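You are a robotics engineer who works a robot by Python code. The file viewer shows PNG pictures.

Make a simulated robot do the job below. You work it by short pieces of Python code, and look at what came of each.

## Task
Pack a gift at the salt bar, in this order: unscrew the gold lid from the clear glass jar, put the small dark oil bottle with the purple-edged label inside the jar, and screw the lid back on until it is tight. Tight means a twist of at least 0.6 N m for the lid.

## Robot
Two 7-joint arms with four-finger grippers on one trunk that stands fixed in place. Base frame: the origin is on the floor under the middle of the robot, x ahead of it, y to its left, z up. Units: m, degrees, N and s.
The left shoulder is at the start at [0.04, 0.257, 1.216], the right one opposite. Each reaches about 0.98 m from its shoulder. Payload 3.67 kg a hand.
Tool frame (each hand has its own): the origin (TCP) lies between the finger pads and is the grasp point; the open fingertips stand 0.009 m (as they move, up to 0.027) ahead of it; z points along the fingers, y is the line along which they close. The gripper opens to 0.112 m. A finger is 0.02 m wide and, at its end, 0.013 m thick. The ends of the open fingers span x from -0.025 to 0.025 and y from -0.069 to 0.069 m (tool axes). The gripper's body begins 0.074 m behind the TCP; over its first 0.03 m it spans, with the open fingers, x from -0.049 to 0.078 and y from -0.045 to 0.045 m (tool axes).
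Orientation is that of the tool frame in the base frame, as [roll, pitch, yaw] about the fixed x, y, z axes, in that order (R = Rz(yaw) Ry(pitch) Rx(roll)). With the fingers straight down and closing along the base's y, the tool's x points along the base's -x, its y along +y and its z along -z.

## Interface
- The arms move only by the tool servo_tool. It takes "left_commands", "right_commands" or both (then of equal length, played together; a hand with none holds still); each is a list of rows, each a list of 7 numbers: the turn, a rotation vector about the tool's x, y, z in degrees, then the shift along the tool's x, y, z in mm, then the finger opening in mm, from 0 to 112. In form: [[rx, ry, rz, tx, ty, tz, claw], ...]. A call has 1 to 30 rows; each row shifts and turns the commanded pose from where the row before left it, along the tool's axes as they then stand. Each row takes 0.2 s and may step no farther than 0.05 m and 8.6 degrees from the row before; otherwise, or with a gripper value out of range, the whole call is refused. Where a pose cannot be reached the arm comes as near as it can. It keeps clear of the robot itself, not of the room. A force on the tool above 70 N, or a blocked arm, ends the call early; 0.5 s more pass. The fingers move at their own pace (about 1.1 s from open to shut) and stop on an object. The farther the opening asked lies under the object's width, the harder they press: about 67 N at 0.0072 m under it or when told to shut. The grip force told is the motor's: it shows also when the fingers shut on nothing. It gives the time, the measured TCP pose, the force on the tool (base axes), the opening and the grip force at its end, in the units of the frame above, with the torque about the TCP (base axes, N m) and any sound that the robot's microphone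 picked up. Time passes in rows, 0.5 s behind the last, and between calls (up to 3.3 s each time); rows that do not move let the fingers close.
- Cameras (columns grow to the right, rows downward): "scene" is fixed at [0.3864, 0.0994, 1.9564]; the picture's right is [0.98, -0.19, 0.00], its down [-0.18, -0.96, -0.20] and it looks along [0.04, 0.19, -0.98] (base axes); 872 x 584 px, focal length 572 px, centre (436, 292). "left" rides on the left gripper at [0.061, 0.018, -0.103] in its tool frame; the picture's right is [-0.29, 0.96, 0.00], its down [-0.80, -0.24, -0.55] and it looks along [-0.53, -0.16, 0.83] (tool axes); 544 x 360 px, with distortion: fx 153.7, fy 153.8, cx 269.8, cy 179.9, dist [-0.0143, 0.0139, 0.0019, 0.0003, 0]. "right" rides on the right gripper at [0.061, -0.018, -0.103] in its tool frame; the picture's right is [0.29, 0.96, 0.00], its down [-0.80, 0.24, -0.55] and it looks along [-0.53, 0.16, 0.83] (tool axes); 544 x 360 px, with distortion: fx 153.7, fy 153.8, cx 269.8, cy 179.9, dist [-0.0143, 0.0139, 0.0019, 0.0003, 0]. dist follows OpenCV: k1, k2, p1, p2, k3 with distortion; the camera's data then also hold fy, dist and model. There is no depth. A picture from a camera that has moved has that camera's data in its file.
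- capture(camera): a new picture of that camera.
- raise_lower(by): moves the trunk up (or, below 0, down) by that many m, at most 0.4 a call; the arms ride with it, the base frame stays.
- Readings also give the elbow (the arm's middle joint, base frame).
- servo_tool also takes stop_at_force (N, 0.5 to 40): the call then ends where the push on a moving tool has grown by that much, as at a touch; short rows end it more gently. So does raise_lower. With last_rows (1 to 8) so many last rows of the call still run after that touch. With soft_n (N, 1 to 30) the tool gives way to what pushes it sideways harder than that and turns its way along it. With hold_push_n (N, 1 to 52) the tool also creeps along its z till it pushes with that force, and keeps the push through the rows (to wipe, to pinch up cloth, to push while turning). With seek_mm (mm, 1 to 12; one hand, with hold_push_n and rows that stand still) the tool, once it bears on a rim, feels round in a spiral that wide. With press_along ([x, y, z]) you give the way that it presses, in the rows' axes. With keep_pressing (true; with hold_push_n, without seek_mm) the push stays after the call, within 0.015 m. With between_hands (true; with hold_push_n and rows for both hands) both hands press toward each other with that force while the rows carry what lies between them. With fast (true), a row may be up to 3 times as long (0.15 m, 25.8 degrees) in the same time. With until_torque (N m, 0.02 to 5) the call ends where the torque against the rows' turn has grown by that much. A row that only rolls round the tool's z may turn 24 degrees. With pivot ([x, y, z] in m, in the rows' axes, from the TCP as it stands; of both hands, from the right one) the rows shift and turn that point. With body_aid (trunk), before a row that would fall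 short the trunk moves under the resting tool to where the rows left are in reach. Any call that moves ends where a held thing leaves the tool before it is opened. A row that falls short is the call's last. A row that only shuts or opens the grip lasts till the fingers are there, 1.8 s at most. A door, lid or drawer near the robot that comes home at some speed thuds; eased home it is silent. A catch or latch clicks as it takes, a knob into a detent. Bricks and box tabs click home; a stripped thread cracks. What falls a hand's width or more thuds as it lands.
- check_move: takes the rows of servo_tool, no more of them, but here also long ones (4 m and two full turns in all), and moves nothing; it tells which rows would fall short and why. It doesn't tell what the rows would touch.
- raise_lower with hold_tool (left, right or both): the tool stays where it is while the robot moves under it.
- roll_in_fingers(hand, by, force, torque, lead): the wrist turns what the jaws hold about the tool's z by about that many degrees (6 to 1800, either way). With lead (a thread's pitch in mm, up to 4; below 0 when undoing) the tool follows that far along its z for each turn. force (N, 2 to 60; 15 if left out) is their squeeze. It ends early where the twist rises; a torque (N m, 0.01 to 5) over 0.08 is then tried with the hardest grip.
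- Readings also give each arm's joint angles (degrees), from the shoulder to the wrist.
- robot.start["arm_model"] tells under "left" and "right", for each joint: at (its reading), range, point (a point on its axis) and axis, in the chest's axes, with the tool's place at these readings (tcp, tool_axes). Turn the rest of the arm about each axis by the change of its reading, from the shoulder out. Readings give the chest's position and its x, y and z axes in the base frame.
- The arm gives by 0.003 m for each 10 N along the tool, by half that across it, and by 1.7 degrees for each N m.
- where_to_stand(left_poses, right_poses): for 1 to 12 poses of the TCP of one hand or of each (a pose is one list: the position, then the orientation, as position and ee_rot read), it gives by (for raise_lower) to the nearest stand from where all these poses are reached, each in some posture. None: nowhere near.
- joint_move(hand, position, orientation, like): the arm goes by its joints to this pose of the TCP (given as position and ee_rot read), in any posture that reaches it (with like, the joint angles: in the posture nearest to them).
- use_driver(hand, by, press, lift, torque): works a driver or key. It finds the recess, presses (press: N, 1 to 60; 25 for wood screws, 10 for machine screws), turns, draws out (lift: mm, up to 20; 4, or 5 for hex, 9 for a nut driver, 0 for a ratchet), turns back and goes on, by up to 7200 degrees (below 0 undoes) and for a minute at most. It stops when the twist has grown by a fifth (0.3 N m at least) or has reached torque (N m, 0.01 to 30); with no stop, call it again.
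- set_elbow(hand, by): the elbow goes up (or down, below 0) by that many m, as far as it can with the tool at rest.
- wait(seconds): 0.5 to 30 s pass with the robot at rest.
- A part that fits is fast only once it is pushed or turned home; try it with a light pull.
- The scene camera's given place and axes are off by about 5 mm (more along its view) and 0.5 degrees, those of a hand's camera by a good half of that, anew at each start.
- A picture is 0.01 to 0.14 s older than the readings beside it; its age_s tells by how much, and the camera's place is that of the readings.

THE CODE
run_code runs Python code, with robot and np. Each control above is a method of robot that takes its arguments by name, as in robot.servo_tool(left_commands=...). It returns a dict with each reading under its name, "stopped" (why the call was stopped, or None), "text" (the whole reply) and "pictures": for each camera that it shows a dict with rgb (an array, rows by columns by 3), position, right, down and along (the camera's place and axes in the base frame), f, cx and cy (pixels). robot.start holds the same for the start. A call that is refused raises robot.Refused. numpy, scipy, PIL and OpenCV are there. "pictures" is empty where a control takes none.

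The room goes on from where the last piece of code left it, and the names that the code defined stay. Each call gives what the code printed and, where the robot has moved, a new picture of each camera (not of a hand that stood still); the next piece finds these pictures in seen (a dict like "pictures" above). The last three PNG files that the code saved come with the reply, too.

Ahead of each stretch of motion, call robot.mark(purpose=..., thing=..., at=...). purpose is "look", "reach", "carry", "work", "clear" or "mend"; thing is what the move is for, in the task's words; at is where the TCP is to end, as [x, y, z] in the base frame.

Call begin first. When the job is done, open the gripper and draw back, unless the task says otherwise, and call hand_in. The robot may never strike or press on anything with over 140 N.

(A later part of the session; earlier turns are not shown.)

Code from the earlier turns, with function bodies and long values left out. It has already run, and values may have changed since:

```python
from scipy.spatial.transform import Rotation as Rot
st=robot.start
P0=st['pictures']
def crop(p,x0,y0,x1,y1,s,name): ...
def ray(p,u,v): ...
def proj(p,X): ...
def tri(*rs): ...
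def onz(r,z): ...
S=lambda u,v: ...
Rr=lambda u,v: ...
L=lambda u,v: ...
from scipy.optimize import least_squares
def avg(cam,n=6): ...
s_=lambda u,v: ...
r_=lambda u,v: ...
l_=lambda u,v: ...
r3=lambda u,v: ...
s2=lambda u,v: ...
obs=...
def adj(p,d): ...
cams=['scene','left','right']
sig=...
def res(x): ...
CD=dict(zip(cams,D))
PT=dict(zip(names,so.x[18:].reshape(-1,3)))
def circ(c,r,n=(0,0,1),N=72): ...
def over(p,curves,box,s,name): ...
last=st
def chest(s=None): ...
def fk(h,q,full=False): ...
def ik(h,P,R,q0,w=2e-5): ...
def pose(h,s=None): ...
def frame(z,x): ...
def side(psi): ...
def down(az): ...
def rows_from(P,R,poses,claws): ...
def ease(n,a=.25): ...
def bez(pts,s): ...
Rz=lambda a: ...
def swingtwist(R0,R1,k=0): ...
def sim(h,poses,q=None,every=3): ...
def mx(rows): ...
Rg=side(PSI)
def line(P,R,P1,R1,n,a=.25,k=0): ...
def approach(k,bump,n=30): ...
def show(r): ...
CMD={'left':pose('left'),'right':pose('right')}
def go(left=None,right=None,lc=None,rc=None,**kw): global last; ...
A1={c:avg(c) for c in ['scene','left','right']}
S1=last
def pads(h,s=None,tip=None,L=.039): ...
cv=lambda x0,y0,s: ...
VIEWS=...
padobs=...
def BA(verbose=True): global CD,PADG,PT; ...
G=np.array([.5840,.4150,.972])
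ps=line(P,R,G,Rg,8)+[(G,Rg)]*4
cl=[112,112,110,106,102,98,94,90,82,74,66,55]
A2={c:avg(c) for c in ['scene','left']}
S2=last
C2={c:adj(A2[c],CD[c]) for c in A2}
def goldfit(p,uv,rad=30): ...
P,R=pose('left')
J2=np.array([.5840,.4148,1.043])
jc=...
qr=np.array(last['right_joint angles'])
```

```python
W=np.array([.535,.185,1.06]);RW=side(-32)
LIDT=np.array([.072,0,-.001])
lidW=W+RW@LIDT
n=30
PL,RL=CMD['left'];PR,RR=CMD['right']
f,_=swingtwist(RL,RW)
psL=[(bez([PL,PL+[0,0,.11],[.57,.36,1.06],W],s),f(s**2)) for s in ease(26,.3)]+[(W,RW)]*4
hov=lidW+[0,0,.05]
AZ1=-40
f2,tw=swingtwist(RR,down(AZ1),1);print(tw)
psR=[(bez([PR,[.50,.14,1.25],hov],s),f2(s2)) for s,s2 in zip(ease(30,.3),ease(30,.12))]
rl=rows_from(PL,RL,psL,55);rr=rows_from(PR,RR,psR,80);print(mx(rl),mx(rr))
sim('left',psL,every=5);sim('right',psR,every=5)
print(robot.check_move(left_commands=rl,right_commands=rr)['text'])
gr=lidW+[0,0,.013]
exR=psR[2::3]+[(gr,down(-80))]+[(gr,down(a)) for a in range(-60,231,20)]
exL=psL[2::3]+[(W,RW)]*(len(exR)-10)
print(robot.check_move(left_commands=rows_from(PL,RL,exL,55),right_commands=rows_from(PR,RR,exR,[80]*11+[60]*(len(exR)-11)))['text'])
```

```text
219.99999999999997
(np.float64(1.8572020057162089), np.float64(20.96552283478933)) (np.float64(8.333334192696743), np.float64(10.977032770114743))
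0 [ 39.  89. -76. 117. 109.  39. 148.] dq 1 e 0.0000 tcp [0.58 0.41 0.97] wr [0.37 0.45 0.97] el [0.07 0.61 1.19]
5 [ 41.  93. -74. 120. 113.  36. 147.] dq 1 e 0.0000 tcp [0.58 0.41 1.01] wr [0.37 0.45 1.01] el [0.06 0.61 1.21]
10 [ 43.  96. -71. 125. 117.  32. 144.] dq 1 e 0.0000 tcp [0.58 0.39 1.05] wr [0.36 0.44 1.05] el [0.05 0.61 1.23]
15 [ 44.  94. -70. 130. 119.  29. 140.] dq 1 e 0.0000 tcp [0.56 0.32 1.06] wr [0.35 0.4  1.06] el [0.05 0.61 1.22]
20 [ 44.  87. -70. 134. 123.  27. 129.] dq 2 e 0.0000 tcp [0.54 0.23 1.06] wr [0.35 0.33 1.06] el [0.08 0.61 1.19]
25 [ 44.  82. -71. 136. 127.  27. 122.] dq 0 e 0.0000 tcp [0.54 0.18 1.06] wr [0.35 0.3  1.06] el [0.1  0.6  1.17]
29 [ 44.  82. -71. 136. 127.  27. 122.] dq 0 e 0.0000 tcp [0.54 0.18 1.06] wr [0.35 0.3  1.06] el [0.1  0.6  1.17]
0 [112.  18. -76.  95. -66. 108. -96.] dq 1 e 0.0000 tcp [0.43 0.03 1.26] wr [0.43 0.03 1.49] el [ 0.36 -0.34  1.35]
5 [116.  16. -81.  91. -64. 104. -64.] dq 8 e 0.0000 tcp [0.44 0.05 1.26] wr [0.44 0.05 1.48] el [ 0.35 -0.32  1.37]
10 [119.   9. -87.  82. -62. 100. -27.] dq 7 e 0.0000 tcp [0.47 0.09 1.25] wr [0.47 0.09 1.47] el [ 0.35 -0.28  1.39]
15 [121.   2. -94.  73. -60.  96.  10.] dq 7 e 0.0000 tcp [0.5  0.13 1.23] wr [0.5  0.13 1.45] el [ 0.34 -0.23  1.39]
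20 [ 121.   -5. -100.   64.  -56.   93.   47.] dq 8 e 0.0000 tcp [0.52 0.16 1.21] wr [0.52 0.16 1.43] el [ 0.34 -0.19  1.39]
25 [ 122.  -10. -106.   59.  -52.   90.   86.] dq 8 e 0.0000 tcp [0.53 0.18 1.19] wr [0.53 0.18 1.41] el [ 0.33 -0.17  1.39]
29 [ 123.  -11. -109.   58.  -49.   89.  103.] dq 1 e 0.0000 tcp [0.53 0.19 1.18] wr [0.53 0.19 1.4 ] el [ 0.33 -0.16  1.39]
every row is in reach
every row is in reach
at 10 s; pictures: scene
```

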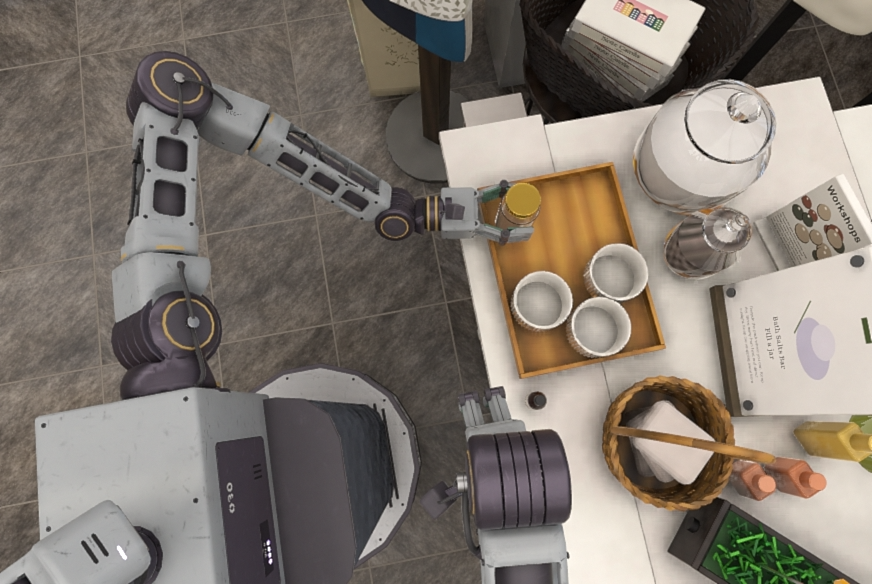

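```python
robot.mark(purpose='reach',thing='gold lid',at=[float(v) for v in gr])
r=go(left=psL,lc=55,right=psR,rc=[112]*16+[108,104,100,96,92,88,84,80]+[80]*6)
A3={c:avg(c) for c in cams};S3=last
C3={c:adj(A3[c],CD[c]) for c in A3}
jc=[circ(lidW,.030),circ(lidW-[0,0,.013],.030)]
over(C3['right'],jc+pads('right',tip=.019,L=.047),(150,60,390,260),6,'a.png')
over(C3['left'],jc+pads('right',tip=.019,L=.047),(120,0,370,200),6,'b.png')
```

```text
left err mm [-0.8 -1.1  2.3] deg [-0.16  0.12  0.3 ]
right err mm [-2.9 -1.   2.6] deg [-0.23  0.19 -0.  ]
stopped: None t 16.9
left [0.5342, 0.1839, 1.0623] [95.4, -89.8, 52.9] F [0.2, -0.3, -1.5] T [0.0, 0.03, -0.04] w 0.0677 g 66.5 q [42.2, 82.2, -68.5, 136.7, 129.7, 27.4, 119.7]
right [0.5313, 0.1845, 1.1846] [179.7, 0.0, -40.0] F [0.3, 0.3, 0.5] T [-0.02, 0.0, 0.01] w 0.0804 g 0.1 q [130.4, -12.4, -117.8, 60.3, -37.9, 84.1, 99.5]
chest [0.0049, 0.0031, 1.2159]
left joints allow a turn about the tool's z of : [300.0, -50.0]
right joints allow a turn about the tool's z of : [50.0, -280.0]
at 17 s; pictures: scene, right, left, a.png, b.png
```

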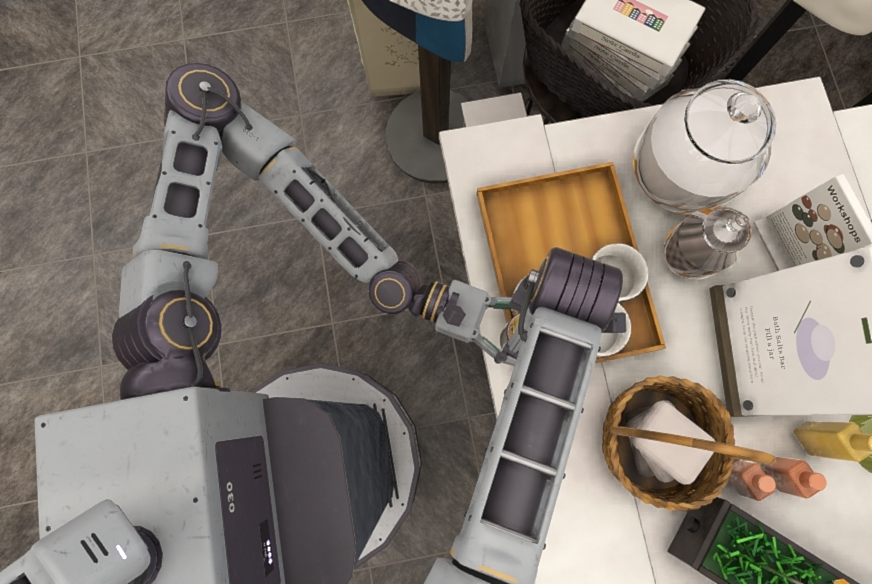

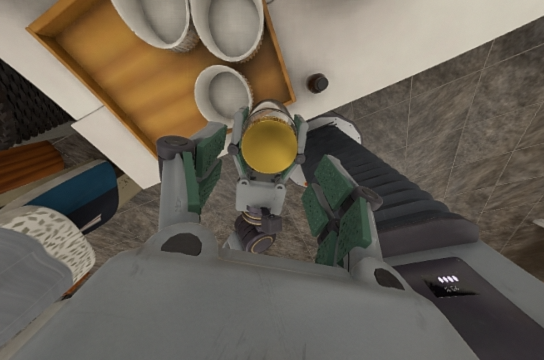

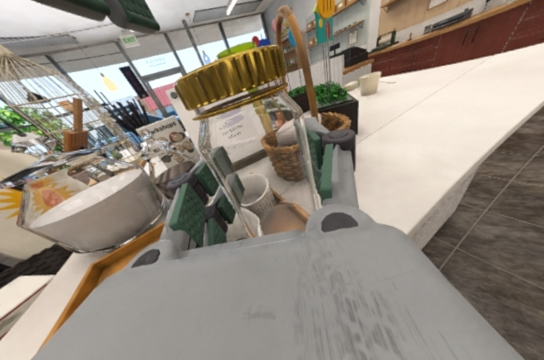

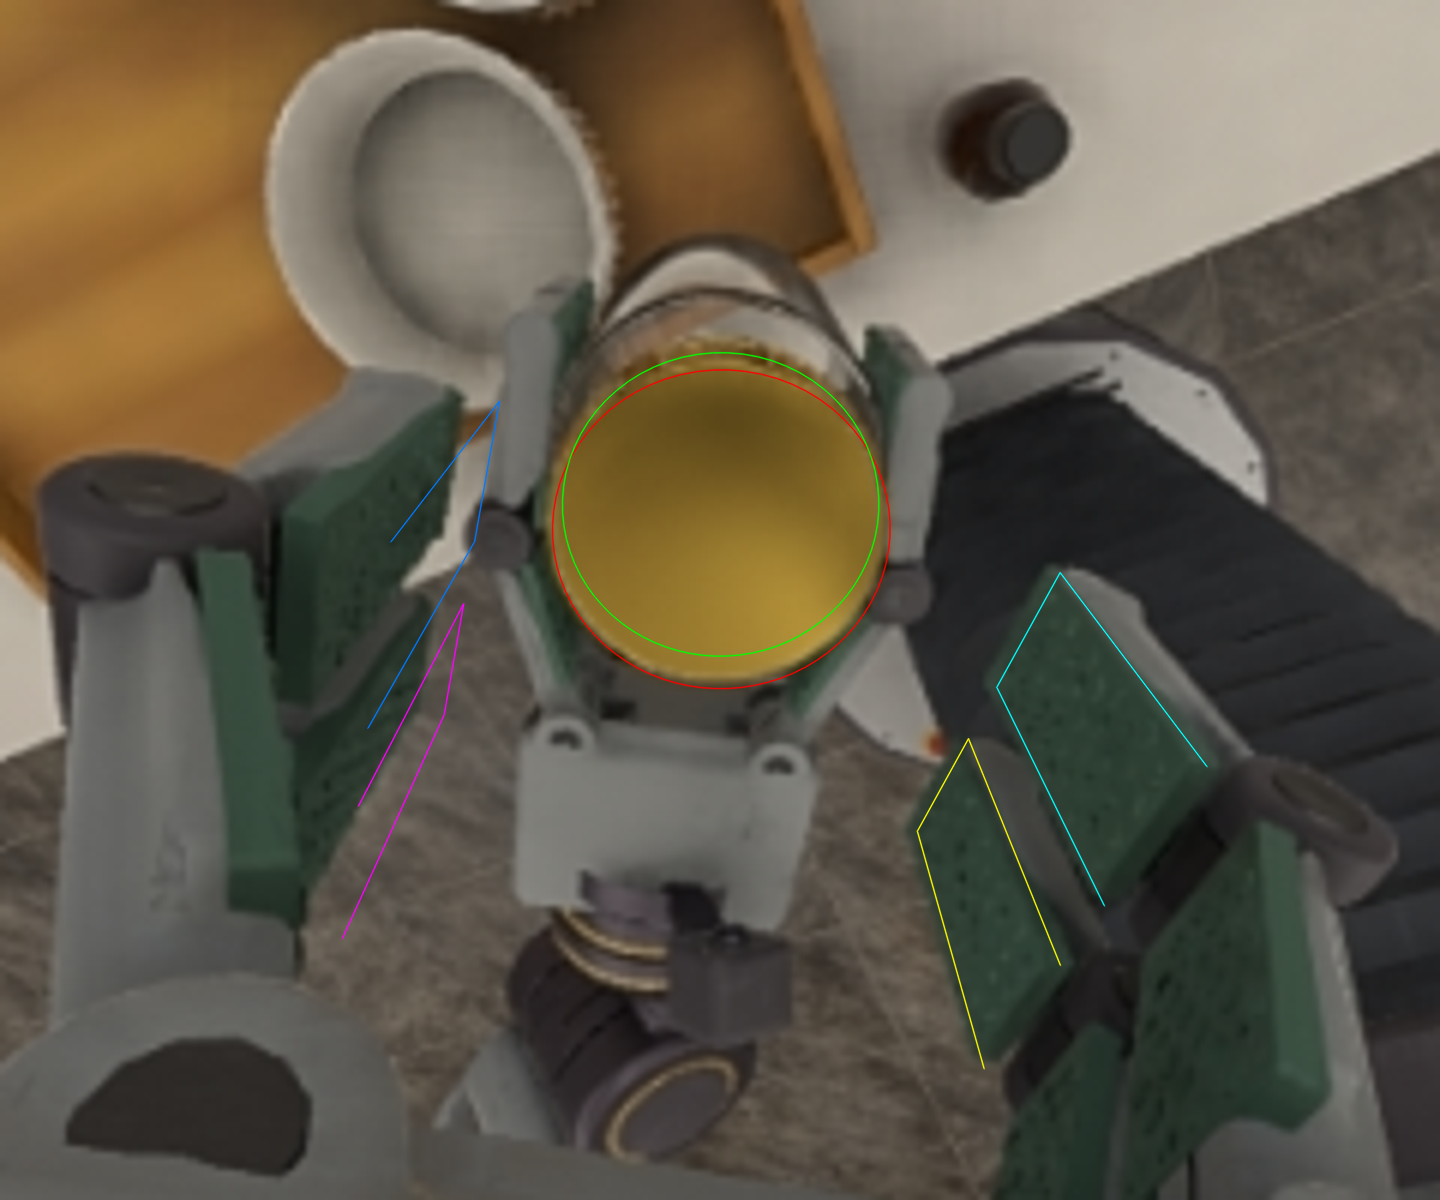

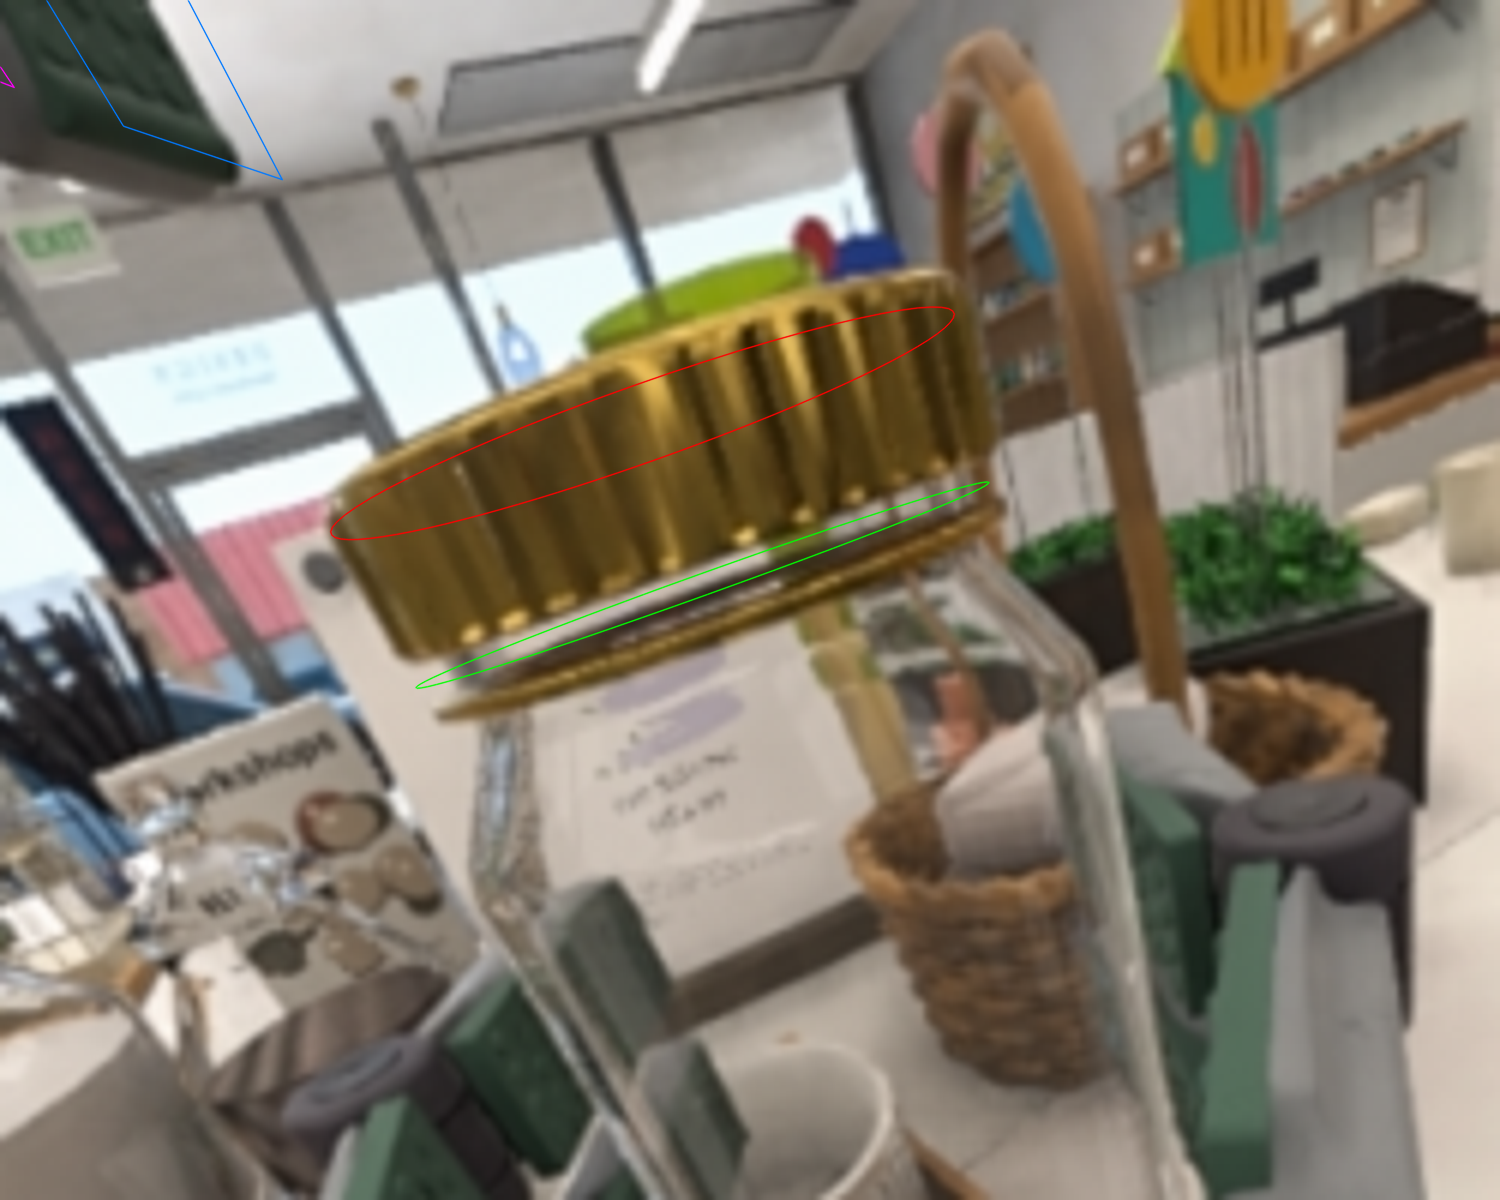

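```python
crop(A3['right'],10,0,340,200,5,'a.png')
crop(A3['right'],205,95,345,215,11,'b.png')
def tp(h,s,p):
    P,R=pose(h,s);sg=1 if h=='left' else -1
    return P,R,R.T@(p['position']-P),R.T@np.stack([p['right'],p['down'],p['along']],1)
for h,l in (('left',[(st,P0['left']),(S1,A1['left']),(S2,A2['left']),(S3,A3['left'])]),('right',[(st,P0['right']),(S1,A1['right']),(S3,A3['right'])])):
    for s,p in l:
        P,R,t,M=tp(h,s,p);print(h,t,M[:,2],M[:,0],'fk-P',((fk(h,s[h+'_joint angles'])[0]-P)*1000).round(1))
r=robot.capture(camera='right');print(r['text'])
```

```text
left [ 0.0599  0.0187 -0.1027] [-0.5309 -0.1584  0.8324] [-0.2878  0.9577 -0.0012] fk-P [-3.  -4.   1.8]
left [ 0.0605  0.0168 -0.1019] [-0.531  -0.1599  0.8321] [-0.287   0.9579  0.0011] fk-P [-2.5 -2.2  3.1]
left [ 0.0616  0.019  -0.1043] [-0.5304 -0.1585  0.8328] [-0.2883  0.9576 -0.0014] fk-P [-4.2 -3.   4.8]
left [ 0.0612  0.0185 -0.1021] [-0.5294 -0.158   0.8335] [-0.2886  0.9575 -0.0017] fk-P [-3.6 -4.3  1.7]
right [ 0.0621 -0.0184 -0.1027] [-0.5297  0.1574  0.8336] [0.2874 0.9578 0.0018] fk-P [-3.1 -3.3  1.8]
right [ 0.0621 -0.0185 -0.1028] [-0.5289  0.158   0.8339] [0.2874 0.9578 0.0007] fk-P [-3.6 -3.   1.8]
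right [ 0.0624 -0.0195 -0.1019] [-0.5294  0.1608  0.8331] [0.2918 0.9565 0.0008] fk-P [-2.9 -4.   1.6]
taken
at 17 s; pictures: a.png, b.png
```

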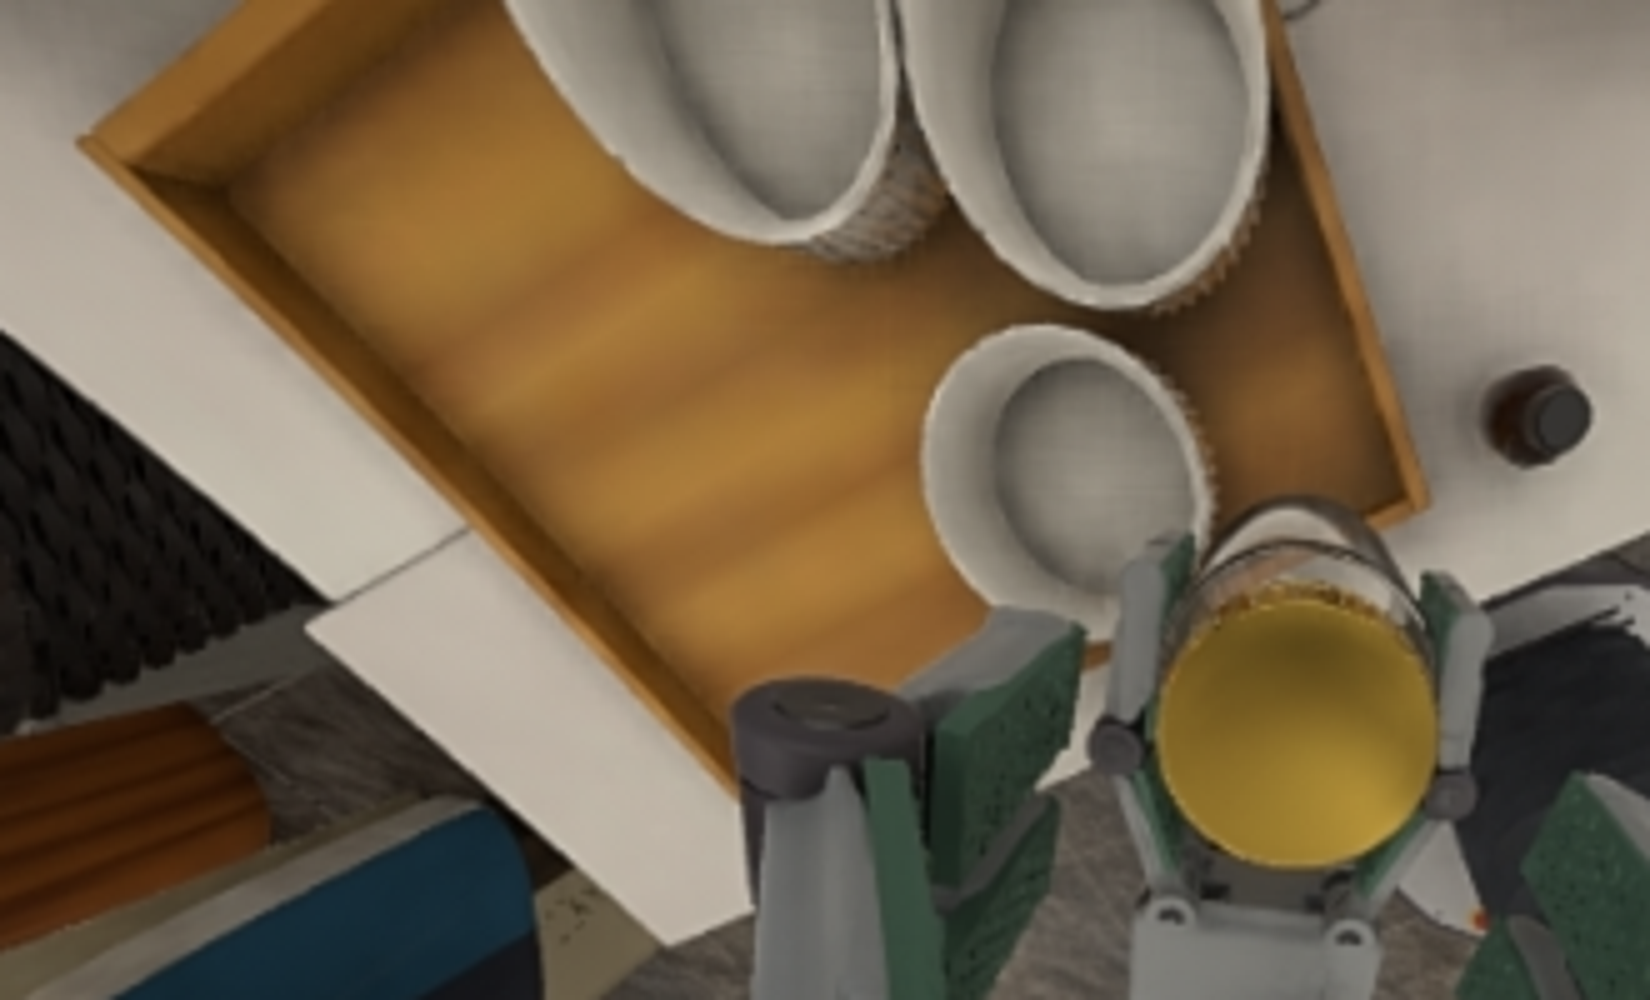

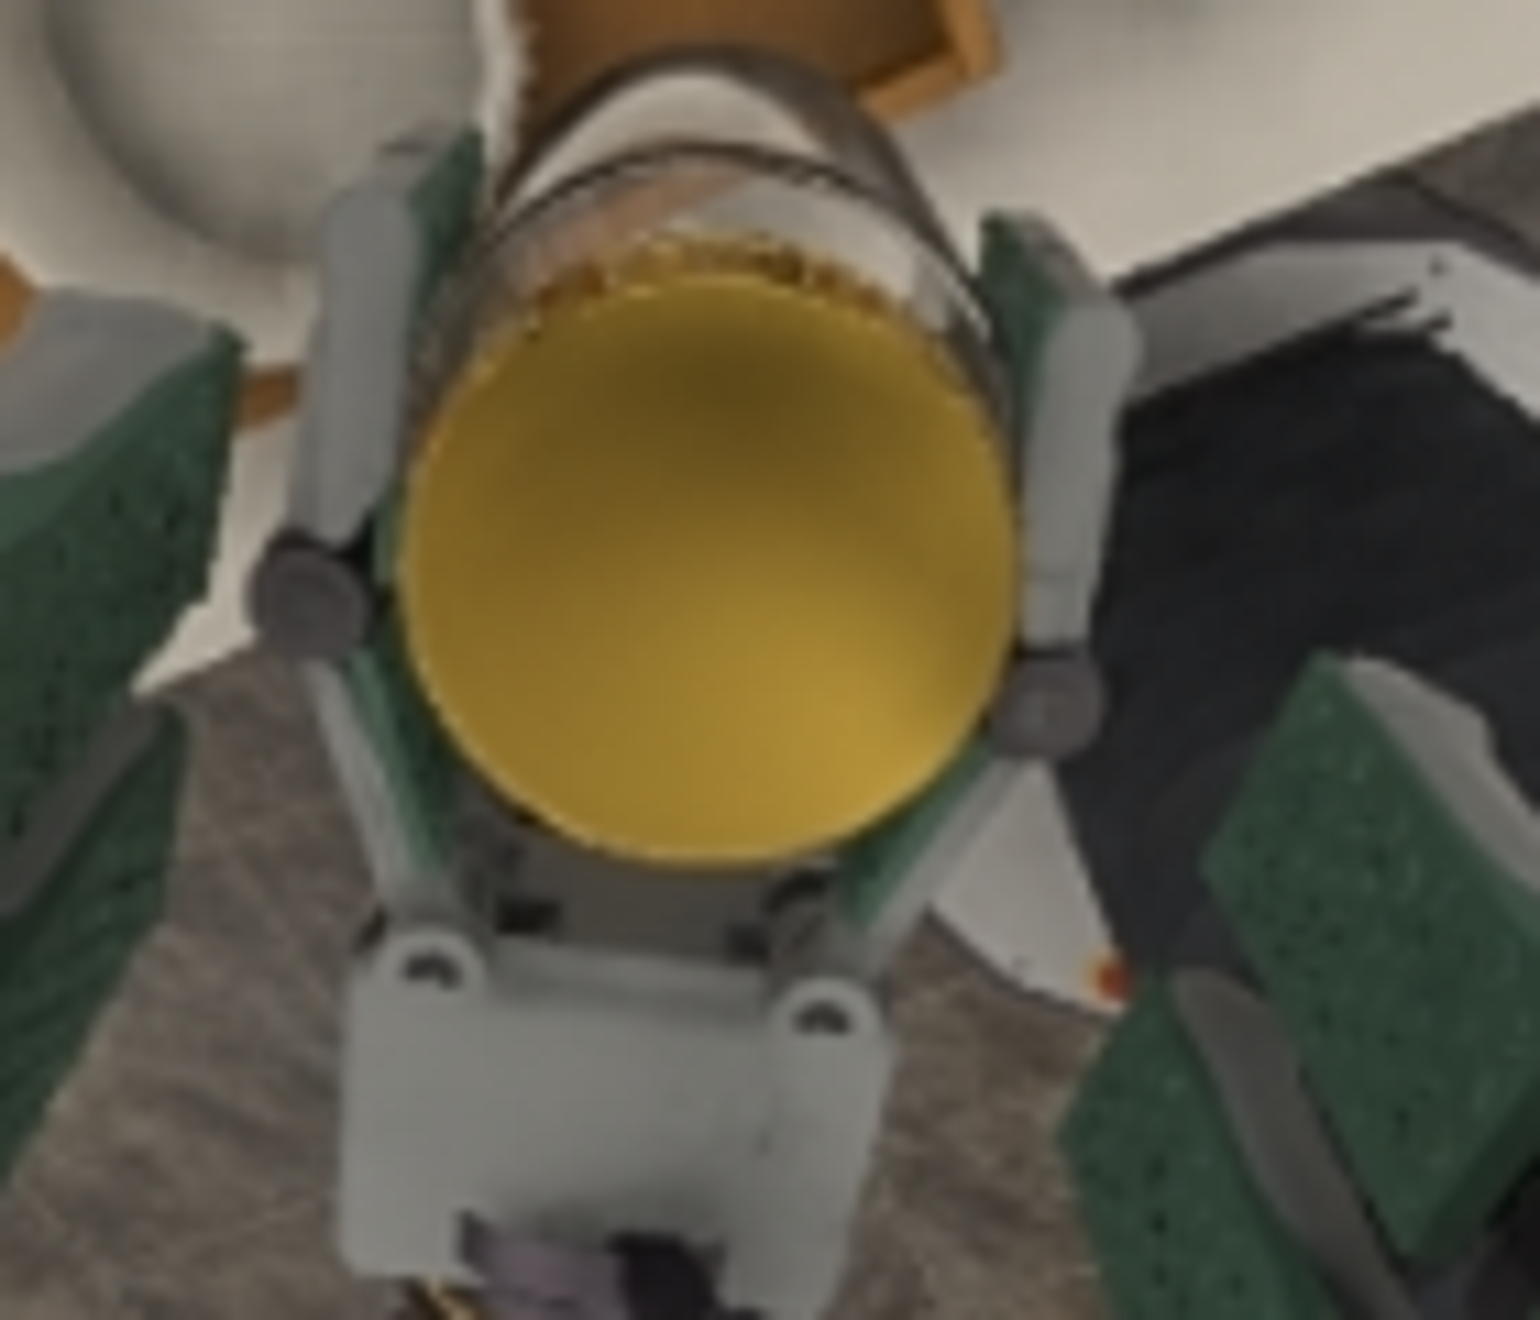

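```python
c=cv(10,0,5);d=cv(205,95,11);e=cv(150,60,6);l3=cv(120,0,6)
VIEWS['right3']=('right',A3['right']);VIEWS['left3']=('left',A3['left']);VIEWS['left2']=('left',A2['left'])
obs['c2']['right3']=c(78,143);obs['c3']['right3']=c(1432,504);obs['t1']['right3']=c(668,948);obs['t2']['right3']=c(303,627);obs['bt']['right3']=e(1033,140)
# states: (hand, reading, view)
STATES={'L0':('left',st,'left'),'L1':('left',S1,'left1'),'L2':('left',S2,'left2'),'L3':('left',S3,'left3'),'R0':('right',st,'right'),'R3':('right',S3,'right3')}
PO=[(padobs[0][0],'L1',padobs[0][3]),(padobs[1][0],'R0',padobs[1][3]),('scene','L1',padobs[2][3]),
 ('right3','R3',[(.025,-1,0,d(245,342)),(.005,-1,0,d(205,600)),(-.005,-1,0,d(187,715)),(-.025,-1,0,d(158,915)),(.025,-1,1,e(318,521)),(.025,1,0,d(1320,655)),(.005,1,0,d(1200,870)),(-.005,1,0,d(1148,968)),(-.025,1,0,d(1057,1138)),(.025,1,1,e(1200,764)),(.005,1,1,e(1095,905)),(-.025,1,1,e(982,1068))]),
 ('left3','R3',[(.025,-1,0,l3(243,168))]),
 ('right3','L3',[(-.025,-1,0,d(487,128)),(-.025,1,0,d(985,212))])]
lidpts=[d(*p) for p in [(400,570),(415,470),(480,357),(590,290),(710,270),(830,293),(940,365),(1005,475),(1019,570),(1000,675),(935,770),(830,845),(710,866),(590,843),(480,768),(420,675)]]
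NOM={}
for h in ('left','right'):
    v=[tp(hh,s,VIEWS[vw][1]) for hh,s,vw in STATES.values() if hh==h]
    NOM[h]=(np.array([.061,.018 if h=='left' else -.018,-.1028]),Rot.from_matrix([x[3] for x in v]).mean().as_matrix())
def camfrom(h,P,R,p,D=None):
    q=dict(p);q['position']=P+R@NOM[h][0];q['right'],q['down'],q['along']=(R@NOM[h][1]).T
    return adj(q,CD[h] if D is None else D)
def best(h,s,p):
    P,R=pose(h,s);M=np.stack([p['right'],p['down'],p['along']],1);R2=Rot.from_matrix(M@NOM[h][1].T)
    Rm=Rot.from_matrix([R,R2.as_matrix()]).mean().as_matrix()
    return (P+p['position']-Rm@NOM[h][0])/2,Rm
def BA2():
    global CD,PT,PADG,POSE,TIPS,LID
    names=list(obs);sn=list(STATES)
    X0=np.array([PT[n] for n in names]);B0={k:best(h,s,VIEWS[v][1]) for k,(h,s,v) in STATES.items()}
    def un(x):
        D=dict(zip(cams,x[:18].reshape(3,6)));g=x[18:24];lid=x[24:28];i=28
        E=x[i:i+7*len(sn)].reshape(-1,7);X=x[i+7*len(sn):].reshape(-1,3)
        PS={k:(B0[k][0]+e[:3],Rot.from_rotvec(e[3:6]).as_matrix()@B0[k][1]) for k,e in zip(sn,E)}
        T={k:(g[0] if STATES[k][1][STATES[k][0]+'_width']>.11 else .02+e[6]) for k,e in zip(sn,E)}
        return D,g,lid,E,X,PS,T
    def res(x):
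        D,g,lid,E,X,PS,T=un(x);r=[]
        C={'scene':adj(P0['scene'],D['scene'])}
        for k,(h,s,v) in STATES.items(): C[v]=camfrom(h,*PS[k],VIEWS[v][1],D[h])
        for c in cams: r+=list(D[c]/sig[c]/1.3)
        r+=list((E/[.0005,.0005,.0005,.0012,.0012,.0012,.01]).ravel())
        r+=[(g[0]-.009)/.001,(g[1]-.045)/.005,g[2]/.003,g[3]/.001,g[4]/.002,g[5]/.0007]
        for n,p in zip(names,X):
            for c,uv in obs[n].items(): r+=list((proj(C[c],p)[0]-uv)/0.5)
        for v,k,l in PO:
            P,R=PS[k];h,s,_=STATES[k]
            for xx,sy,b,uv in l:
                r+=list((proj(C[v],P+R@[xx+np.sign(xx)*g[3]+g[5],g[4]+sy*(s[h+'_width']/2+g[2]),T[k]-b*g[1]])[0]-uv)/.7)
        dd=dict(zip(names,X))
        for a,b in [('c1','c2'),('c2','c3'),('c3','c4'),('cup1','cup2'),('cup2','cup3'),('t1','t2'),('t1','c1b')]: r.append((dd[a][2]-dd[b][2])/.0005)
        r+=list((dd['c1']-dd['c1b'])[:2]/.0005)
        r+=list((PS['L2'][0]+PS['L2'][1]@lid[:3]-dd['lid']-[-.0005,-.0005,0])/.0006)
        Lc=PS['L3'][0]+PS['L3'][1]@lid[:3]
        for uv in lidpts: r.append((np.linalg.norm(onz(ray(C['right3'],*uv),Lc[2]-.0005)[:2]-Lc[:2])-lid[3])/.0005)
        r.append((lid[3]-.0293)/.0007)
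        return np.array(r)
    so=least_squares(res,np.r_[np.zeros(18),.009,.045,0,0,0,0,.072,0,0,.0295,np.zeros(7*len(sn)),X0.ravel()],loss='soft_l1',f_scale=2,x_scale=.001)
    CD,PADG,LID,E,X,POSE,TIPS=un(so.x);PT=dict(zip(names,X))
    cov=np.sqrt(np.diag(np.linalg.inv(so.jac.T@so.jac)))
    print(CD,so.cost,len(so.fun));print('pad',PADG,cov[18:24]);print('lid',LID,cov[24:28]);print(TIPS)
    for n in names: print(n,PT[n])
    print(np.round(so.fun,1))
BA2()
Lc=POSE['L3'][0]+POSE['L3'][1]@LID[:3];print('lid',Lc,'R',POSE['R3'][0],'in right tool',POSE['R3'][1].T@(Lc-POSE['R3'][0]))
```

```text
{'scene': array([-0.0042,  0.0043, -0.009 ,  0.0035, -0.0077, -0.0065]), 'left': array([ 0.0034,  0.0026, -0.0005, -0.006 , -0.0007, -0.0031]), 'right': array([-0.0009, -0.0017,  0.0015,  0.0031,  0.0026, -0.001 ])} 73.4392902993126 253
pad [ 0.008   0.0468  0.0016  0.0002 -0.0004 -0.0009] [0.0006 0.0004 0.0003 0.0001 0.0006 0.0005]
lid [ 0.0692 -0.0008 -0.0001  0.0299] [0.001  0.0008 0.0007 0.0003]
{'L0': np.float64(0.007966249193253032), 'L1': np.float64(0.007966249193253032), 'L2': np.float64(0.02), 'L3': np.float64(0.023159079485679017), 'R0': np.float64(0.007966249193253032), 'R3': np.float64(0.01969351602762667)}
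lid [0.5848 0.4148 1.0415]
c1 [0.5285 0.4918 0.9265]
c2 [0.7964 0.4969 0.9264]
c3 [0.5334 0.1227 0.9261]
c4 [0.8027 0.1284 0.9261]
cup1 [0.5967 0.2501 0.9602]
cup2 [0.7425 0.2754 0.9602]
cup3 [0.6873 0.1847 0.9602]
bt [0.5516 0.0794 0.9765]
t1 [0.4799 0.635  0.8988]
t2 [0.6892 0.6346 0.8987]
c1b [0.5285 0.4918 0.8989]
[-0.8  0.8 -1.   0.4 -0.8 -0.7  1.3  1.  -0.1 -1.1 -0.1 -0.6 -0.3 -0.7  0.4  0.6  0.5 -0.2 -0.1 -0.4  0.  -0.4 -0.  -0.1  0.  -0.1  0.1 -0.3 -0.2  0.3 -0.3
 -0.   0.3  0.1 -0.3 -0.   0.1 -0.   0.  -0.4  0.1  0.2 -0.  -0.1 -0.   0.3  0.5  0.3  0.2  0.1 -0.5  0.  -0.  -0.2 -0.1  0.1  0.2  0.2  0.1 -0.  -1.   0.4
  0.5  0.2 -0.2 -1.3 -0.6 -0.2 -0.4  0.1  0.1 -0.2  1.1 -1.1 -0.1  0.1  0.2 -1.2  0.3  0.3 -0.1 -0.6  0.   0.3  1.2  0.7 -0.   0.   1.3  0.4  1.1  1.   0.6
  1.6 -0.3  0.6  0.8  0.6  0.5  0.8 -0.3 -0.4 -0.8  0.8 -0.5 -0.6  0.   0.2  0.1 -0.1  0.5 -0.1 -0.3 -0.1 -0.5  0.6 -0.2 -0.   0.2  0.1  0.1 -0.2  0.4 -0.6
 -0.4 -0.7 -0.4  0.2  0.5  0.3 -0.5 -0.1 -1.1  0.6 -0.5  0.2  0.2  0.2 -1.  -1.2 -0.6 -0.7 -0.7 -0.8 -0.3 -0.6  0.4 -1.7  0.4  2.9  1.2  2.2  0.4 -0.3  0.6
 -0.2  0.5 -0.1  0.5  0.  -1.7  0.7  0.3 -1.2 -0.8 -0.2 -0.7 -0.2 -0.7  0.3  0.2  3.2  1.9 -1.9  0.8 -0.7  1.4 -1.6  1.2 -1.4 -3.  -0.9 -3.5  3.2 -2.6  1.9
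  0.2  0.3  0.   0.3  0.2  0.8 -1.   1.3 -0.6 -1.8 -0.4 -1.2 -0.3 -0.6 -0.5  0.2  2.6  1.4  1.2  0.   1.7 -0.2  1.6 -0.1  1.3  0.1 -0.3 -0.4  0.3 -0.2 -1.5
  0.6 -0.  -0.1 -1.1 -0.   1.1  0.2  0.2  0.4  0.1 -0.   0.   0.2 -0.2 -0.1 -0.1 -0.4 -0.1  0.3 -0.7 -0.3  0.9  0.4  0.   0.   0.2 -0.2 -0.5 -0.1 -0.4  1.
  0.6  0.4 -0.2 -0.4  0.9]
lid [0.5347 0.1844 1.1317] R [0.5322 0.1845 1.1842] in right tool [ 0.002  -0.0018  0.0525]
at 17 s; pictures: none, as the robot has not moved
```

```python
CMD['right']=(POSE['R3'][0].copy(),CMD['right'][1]);CMD['left']=(POSE['L3'][0].copy(),CMD['left'][1])
W=CMD['left'][0].copy()
gr=Lc+[0,0,.014];AZ0=-80
P,R=CMD['right'];f,_=swingtwist(R,down(AZ0))
ps=[(bez([P,[gr[0],gr[1],P[2]-.015],gr],s),f(s)) for s in ease(8)]+[(gr,down(AZ0))]*4
r=go(right=ps,rc=[80,80,80,80,80,76,76,72,68,62,48,48])
A4={c:avg(c) for c in ['left','right']};S4=last
def cam(h,A=None,s=None):
    s=s or last;p=A[h];return camfrom(h,*best(h,s,p),p)
C4={h:cam(h,A4) for h in A4}
bl,br=best('left',S4,A4['left']),best('right',S4,A4['right']);print(bl[0],br[0])
L4=bl[0]+bl[1]@LID[:3]
jc=[circ(L4,.030),circ(L4-[0,0,.013],.030)]
over(C4['right'],jc+[circ(br[0]+br[1]@[0,0,.014],.03)],(170,80,370,260),6,'a.png')
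over(C4['left'],jc,(120,0,370,200),6,'b.png')
```

```text
right err mm [-0.2  0.2 -1.6] deg [-0.03  0.2  -0.  ]
stopped: None t 20.3
left [0.5332, 0.1826, 1.0602] [108.7, -89.6, 39.8] F [1.8, -0.2, -3.5] T [-0.01, 0.06, 0.03] w 0.0677 g 66.9 q [42.4, 82.3, -68.5, 136.8, 130.4, 27.5, 119.3]
right [0.5345, 0.1846, 1.1441] [179.8, 0.0, -80.0] F [-2.5, -0.2, 1.8] T [0.03, 0.03, -0.02] w 0.058 g 55.5 q [128.5, -12.4, -119.7, 63.0, -38.6, 80.0, 140.1]
chest [0.0059, 0.002, 1.2153]
left_mean force : [0.65, -0.06, -2.09]
right_mean force : [-0.8, 0.12, 0.49]
right joints allow a turn about the tool's z of : [30.0, -320.0]
[0.534  0.1832 1.0611] [0.5345 0.1849 1.1439]
at 20 s; pictures: scene, right, left, a.png, b.png
```

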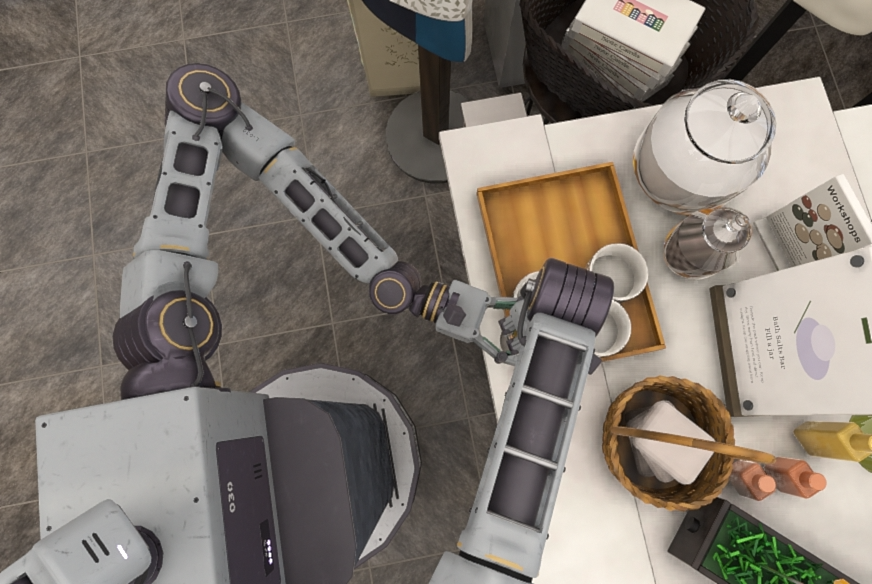

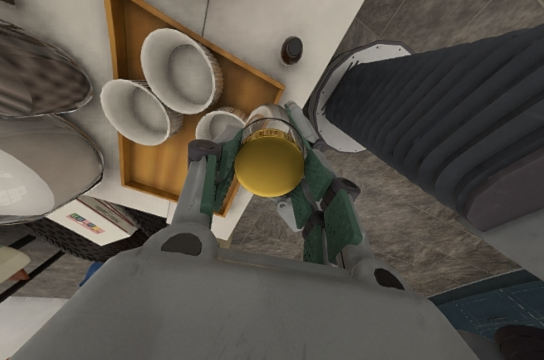

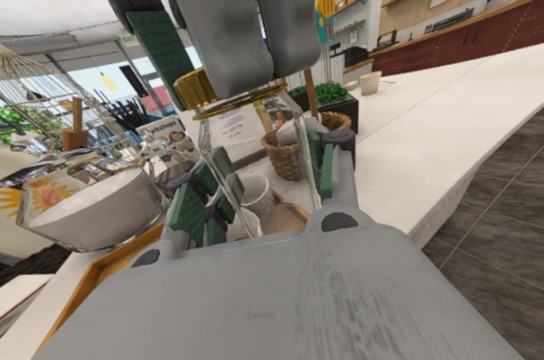

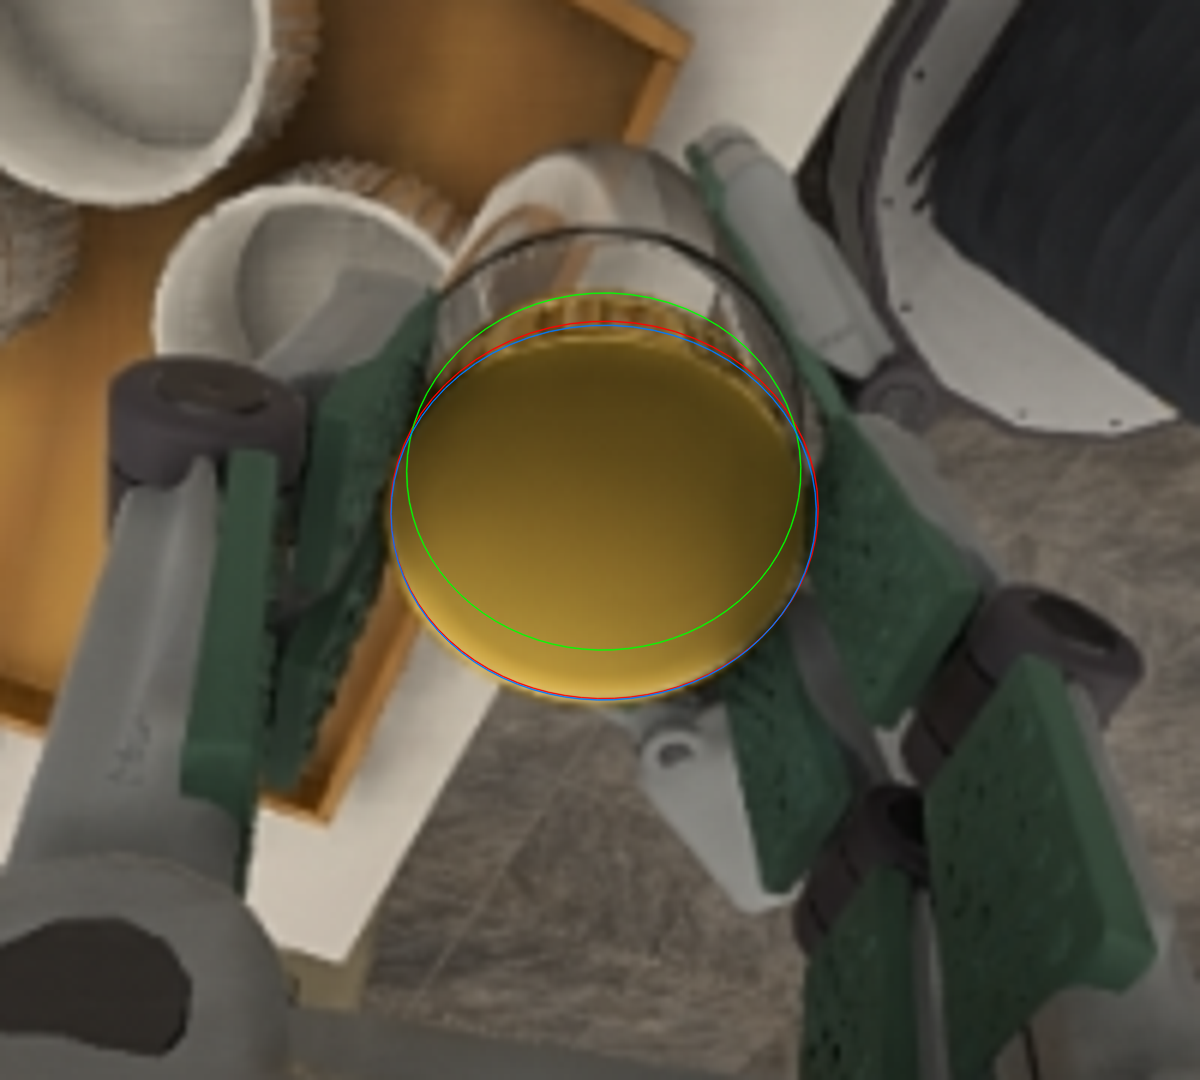

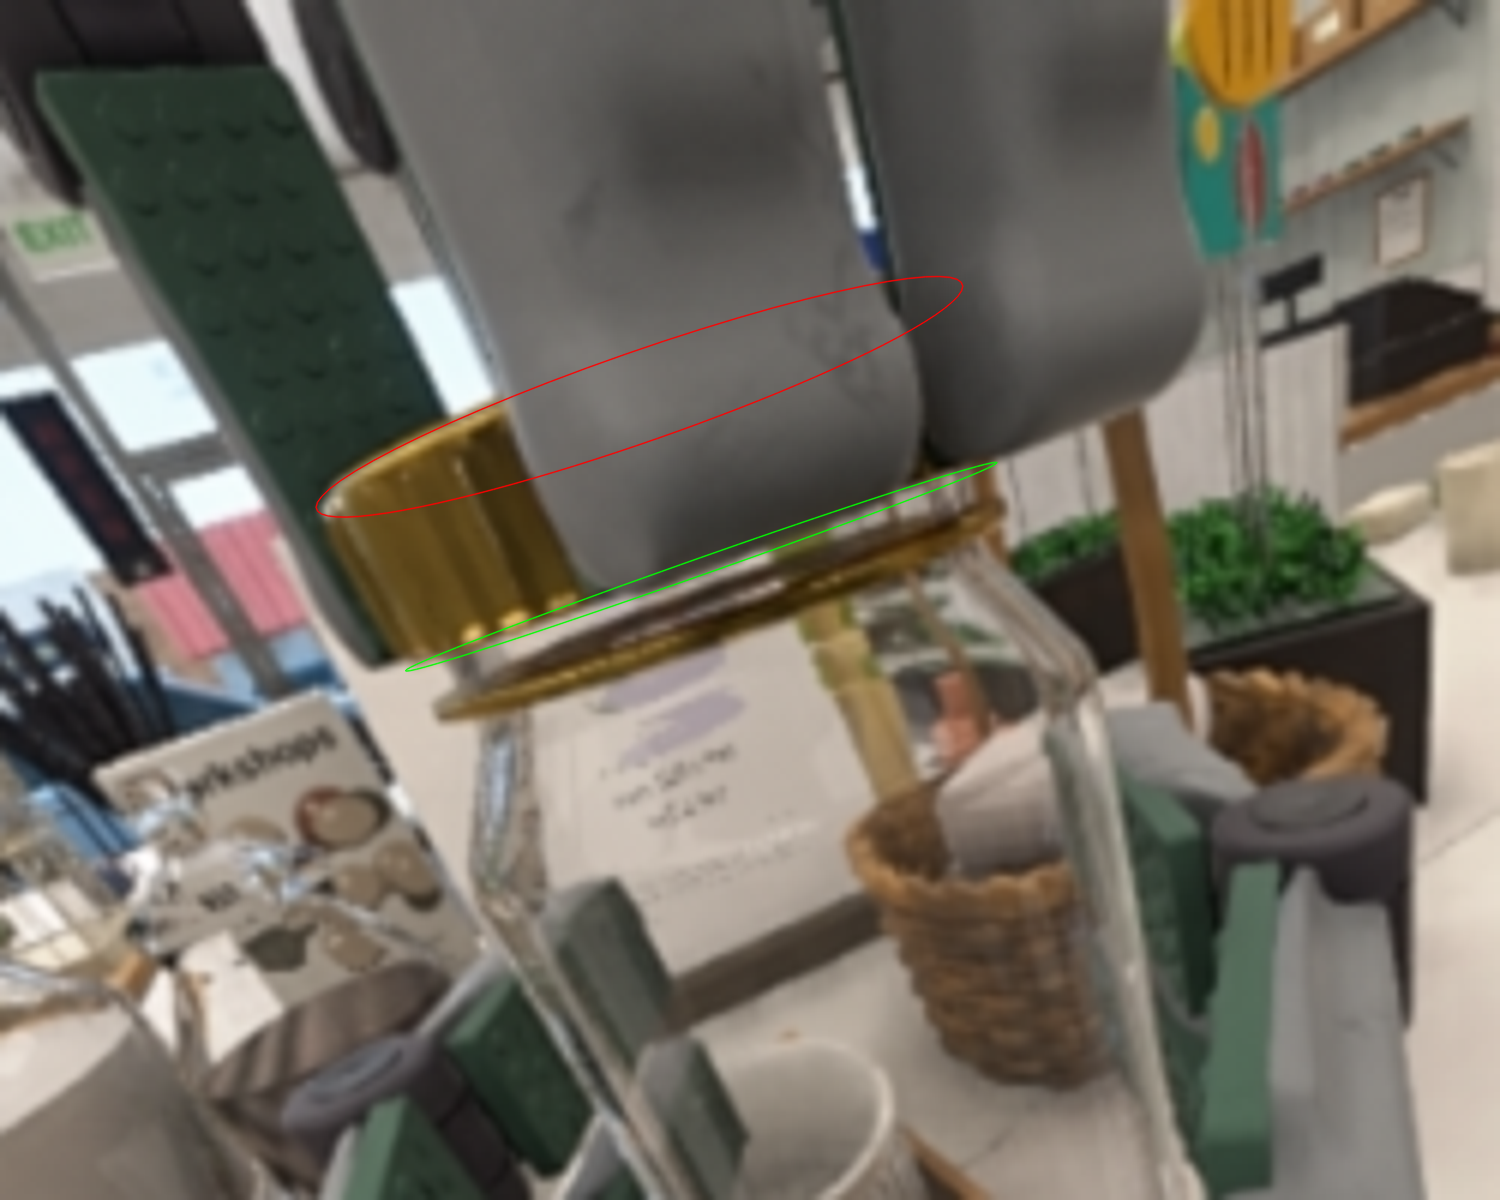

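```python
def twist(ang,dz,n=30,a=.15):
    P,R=CMD['right'];return [(P+R[:,2]*dz*s,R@Rz(ang*s)) for s in ease(n,a)]
ps=twist(-310,-.004)
robot.mark(purpose='work',thing='gold lid',at=[float(v) for v in ps[-1][0]])
try:
    r=go(right=ps,rc=48);print(r['text'][:300])
    A5={c:avg(c) for c in ['left','right']};S5=last
    crop(A5['left'],120,0,370,200,6,'b.png')
except robot.Refused as ex: print('refused',ex)
```

```text
right err mm [-0.8 -0.   0.5] deg [ 0.05  0.22 -0.  ]
stopped: None t 26.6
left [0.5339, 0.1834, 1.0614] [41.1, -89.8, 107.0] F [0.8, -0.3, -1.1] T [0.0, -0.01, 0.01] w 0.0677 g 66.7 q [42.1, 82.4, -68.4, 136.7, 129.0, 27.4, 120.3]
right [0.5339, 0.1844, 1.1502] [179.8, -0.1, -130.0] F [0.1, -0.2, -0.2] T [-0.02, 0.04, 0.01] w 0.0574 g 53.7 q [107.1, -6.9, -88.8, 62.6, -74.4, 96.7, -159.4]
chest [0.0057, 0.0025, 1.2154]
right joints allow a turn about the tool's z of : [340.0, -10.0]
time_s: 26.6
left_position: [0.5339, 0.1834, 1.0614]
left_ee_rot: [41.1, -89.8, 107.0]
left_contact_force: [0.8, -0.3, -1.1]
left_torque: [0.0, -0.01, 0.01]
left_width: 0.0677
left_grasp_force: 66.7
left_joint angles: [42.1, 82.4, -68.4, 136.7, 129.0, 27.4, 120.3]
left_elbow: [0.0979, 0.6008, 1.1676
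at 27 s; pictures: scene, right, left, b.png
```

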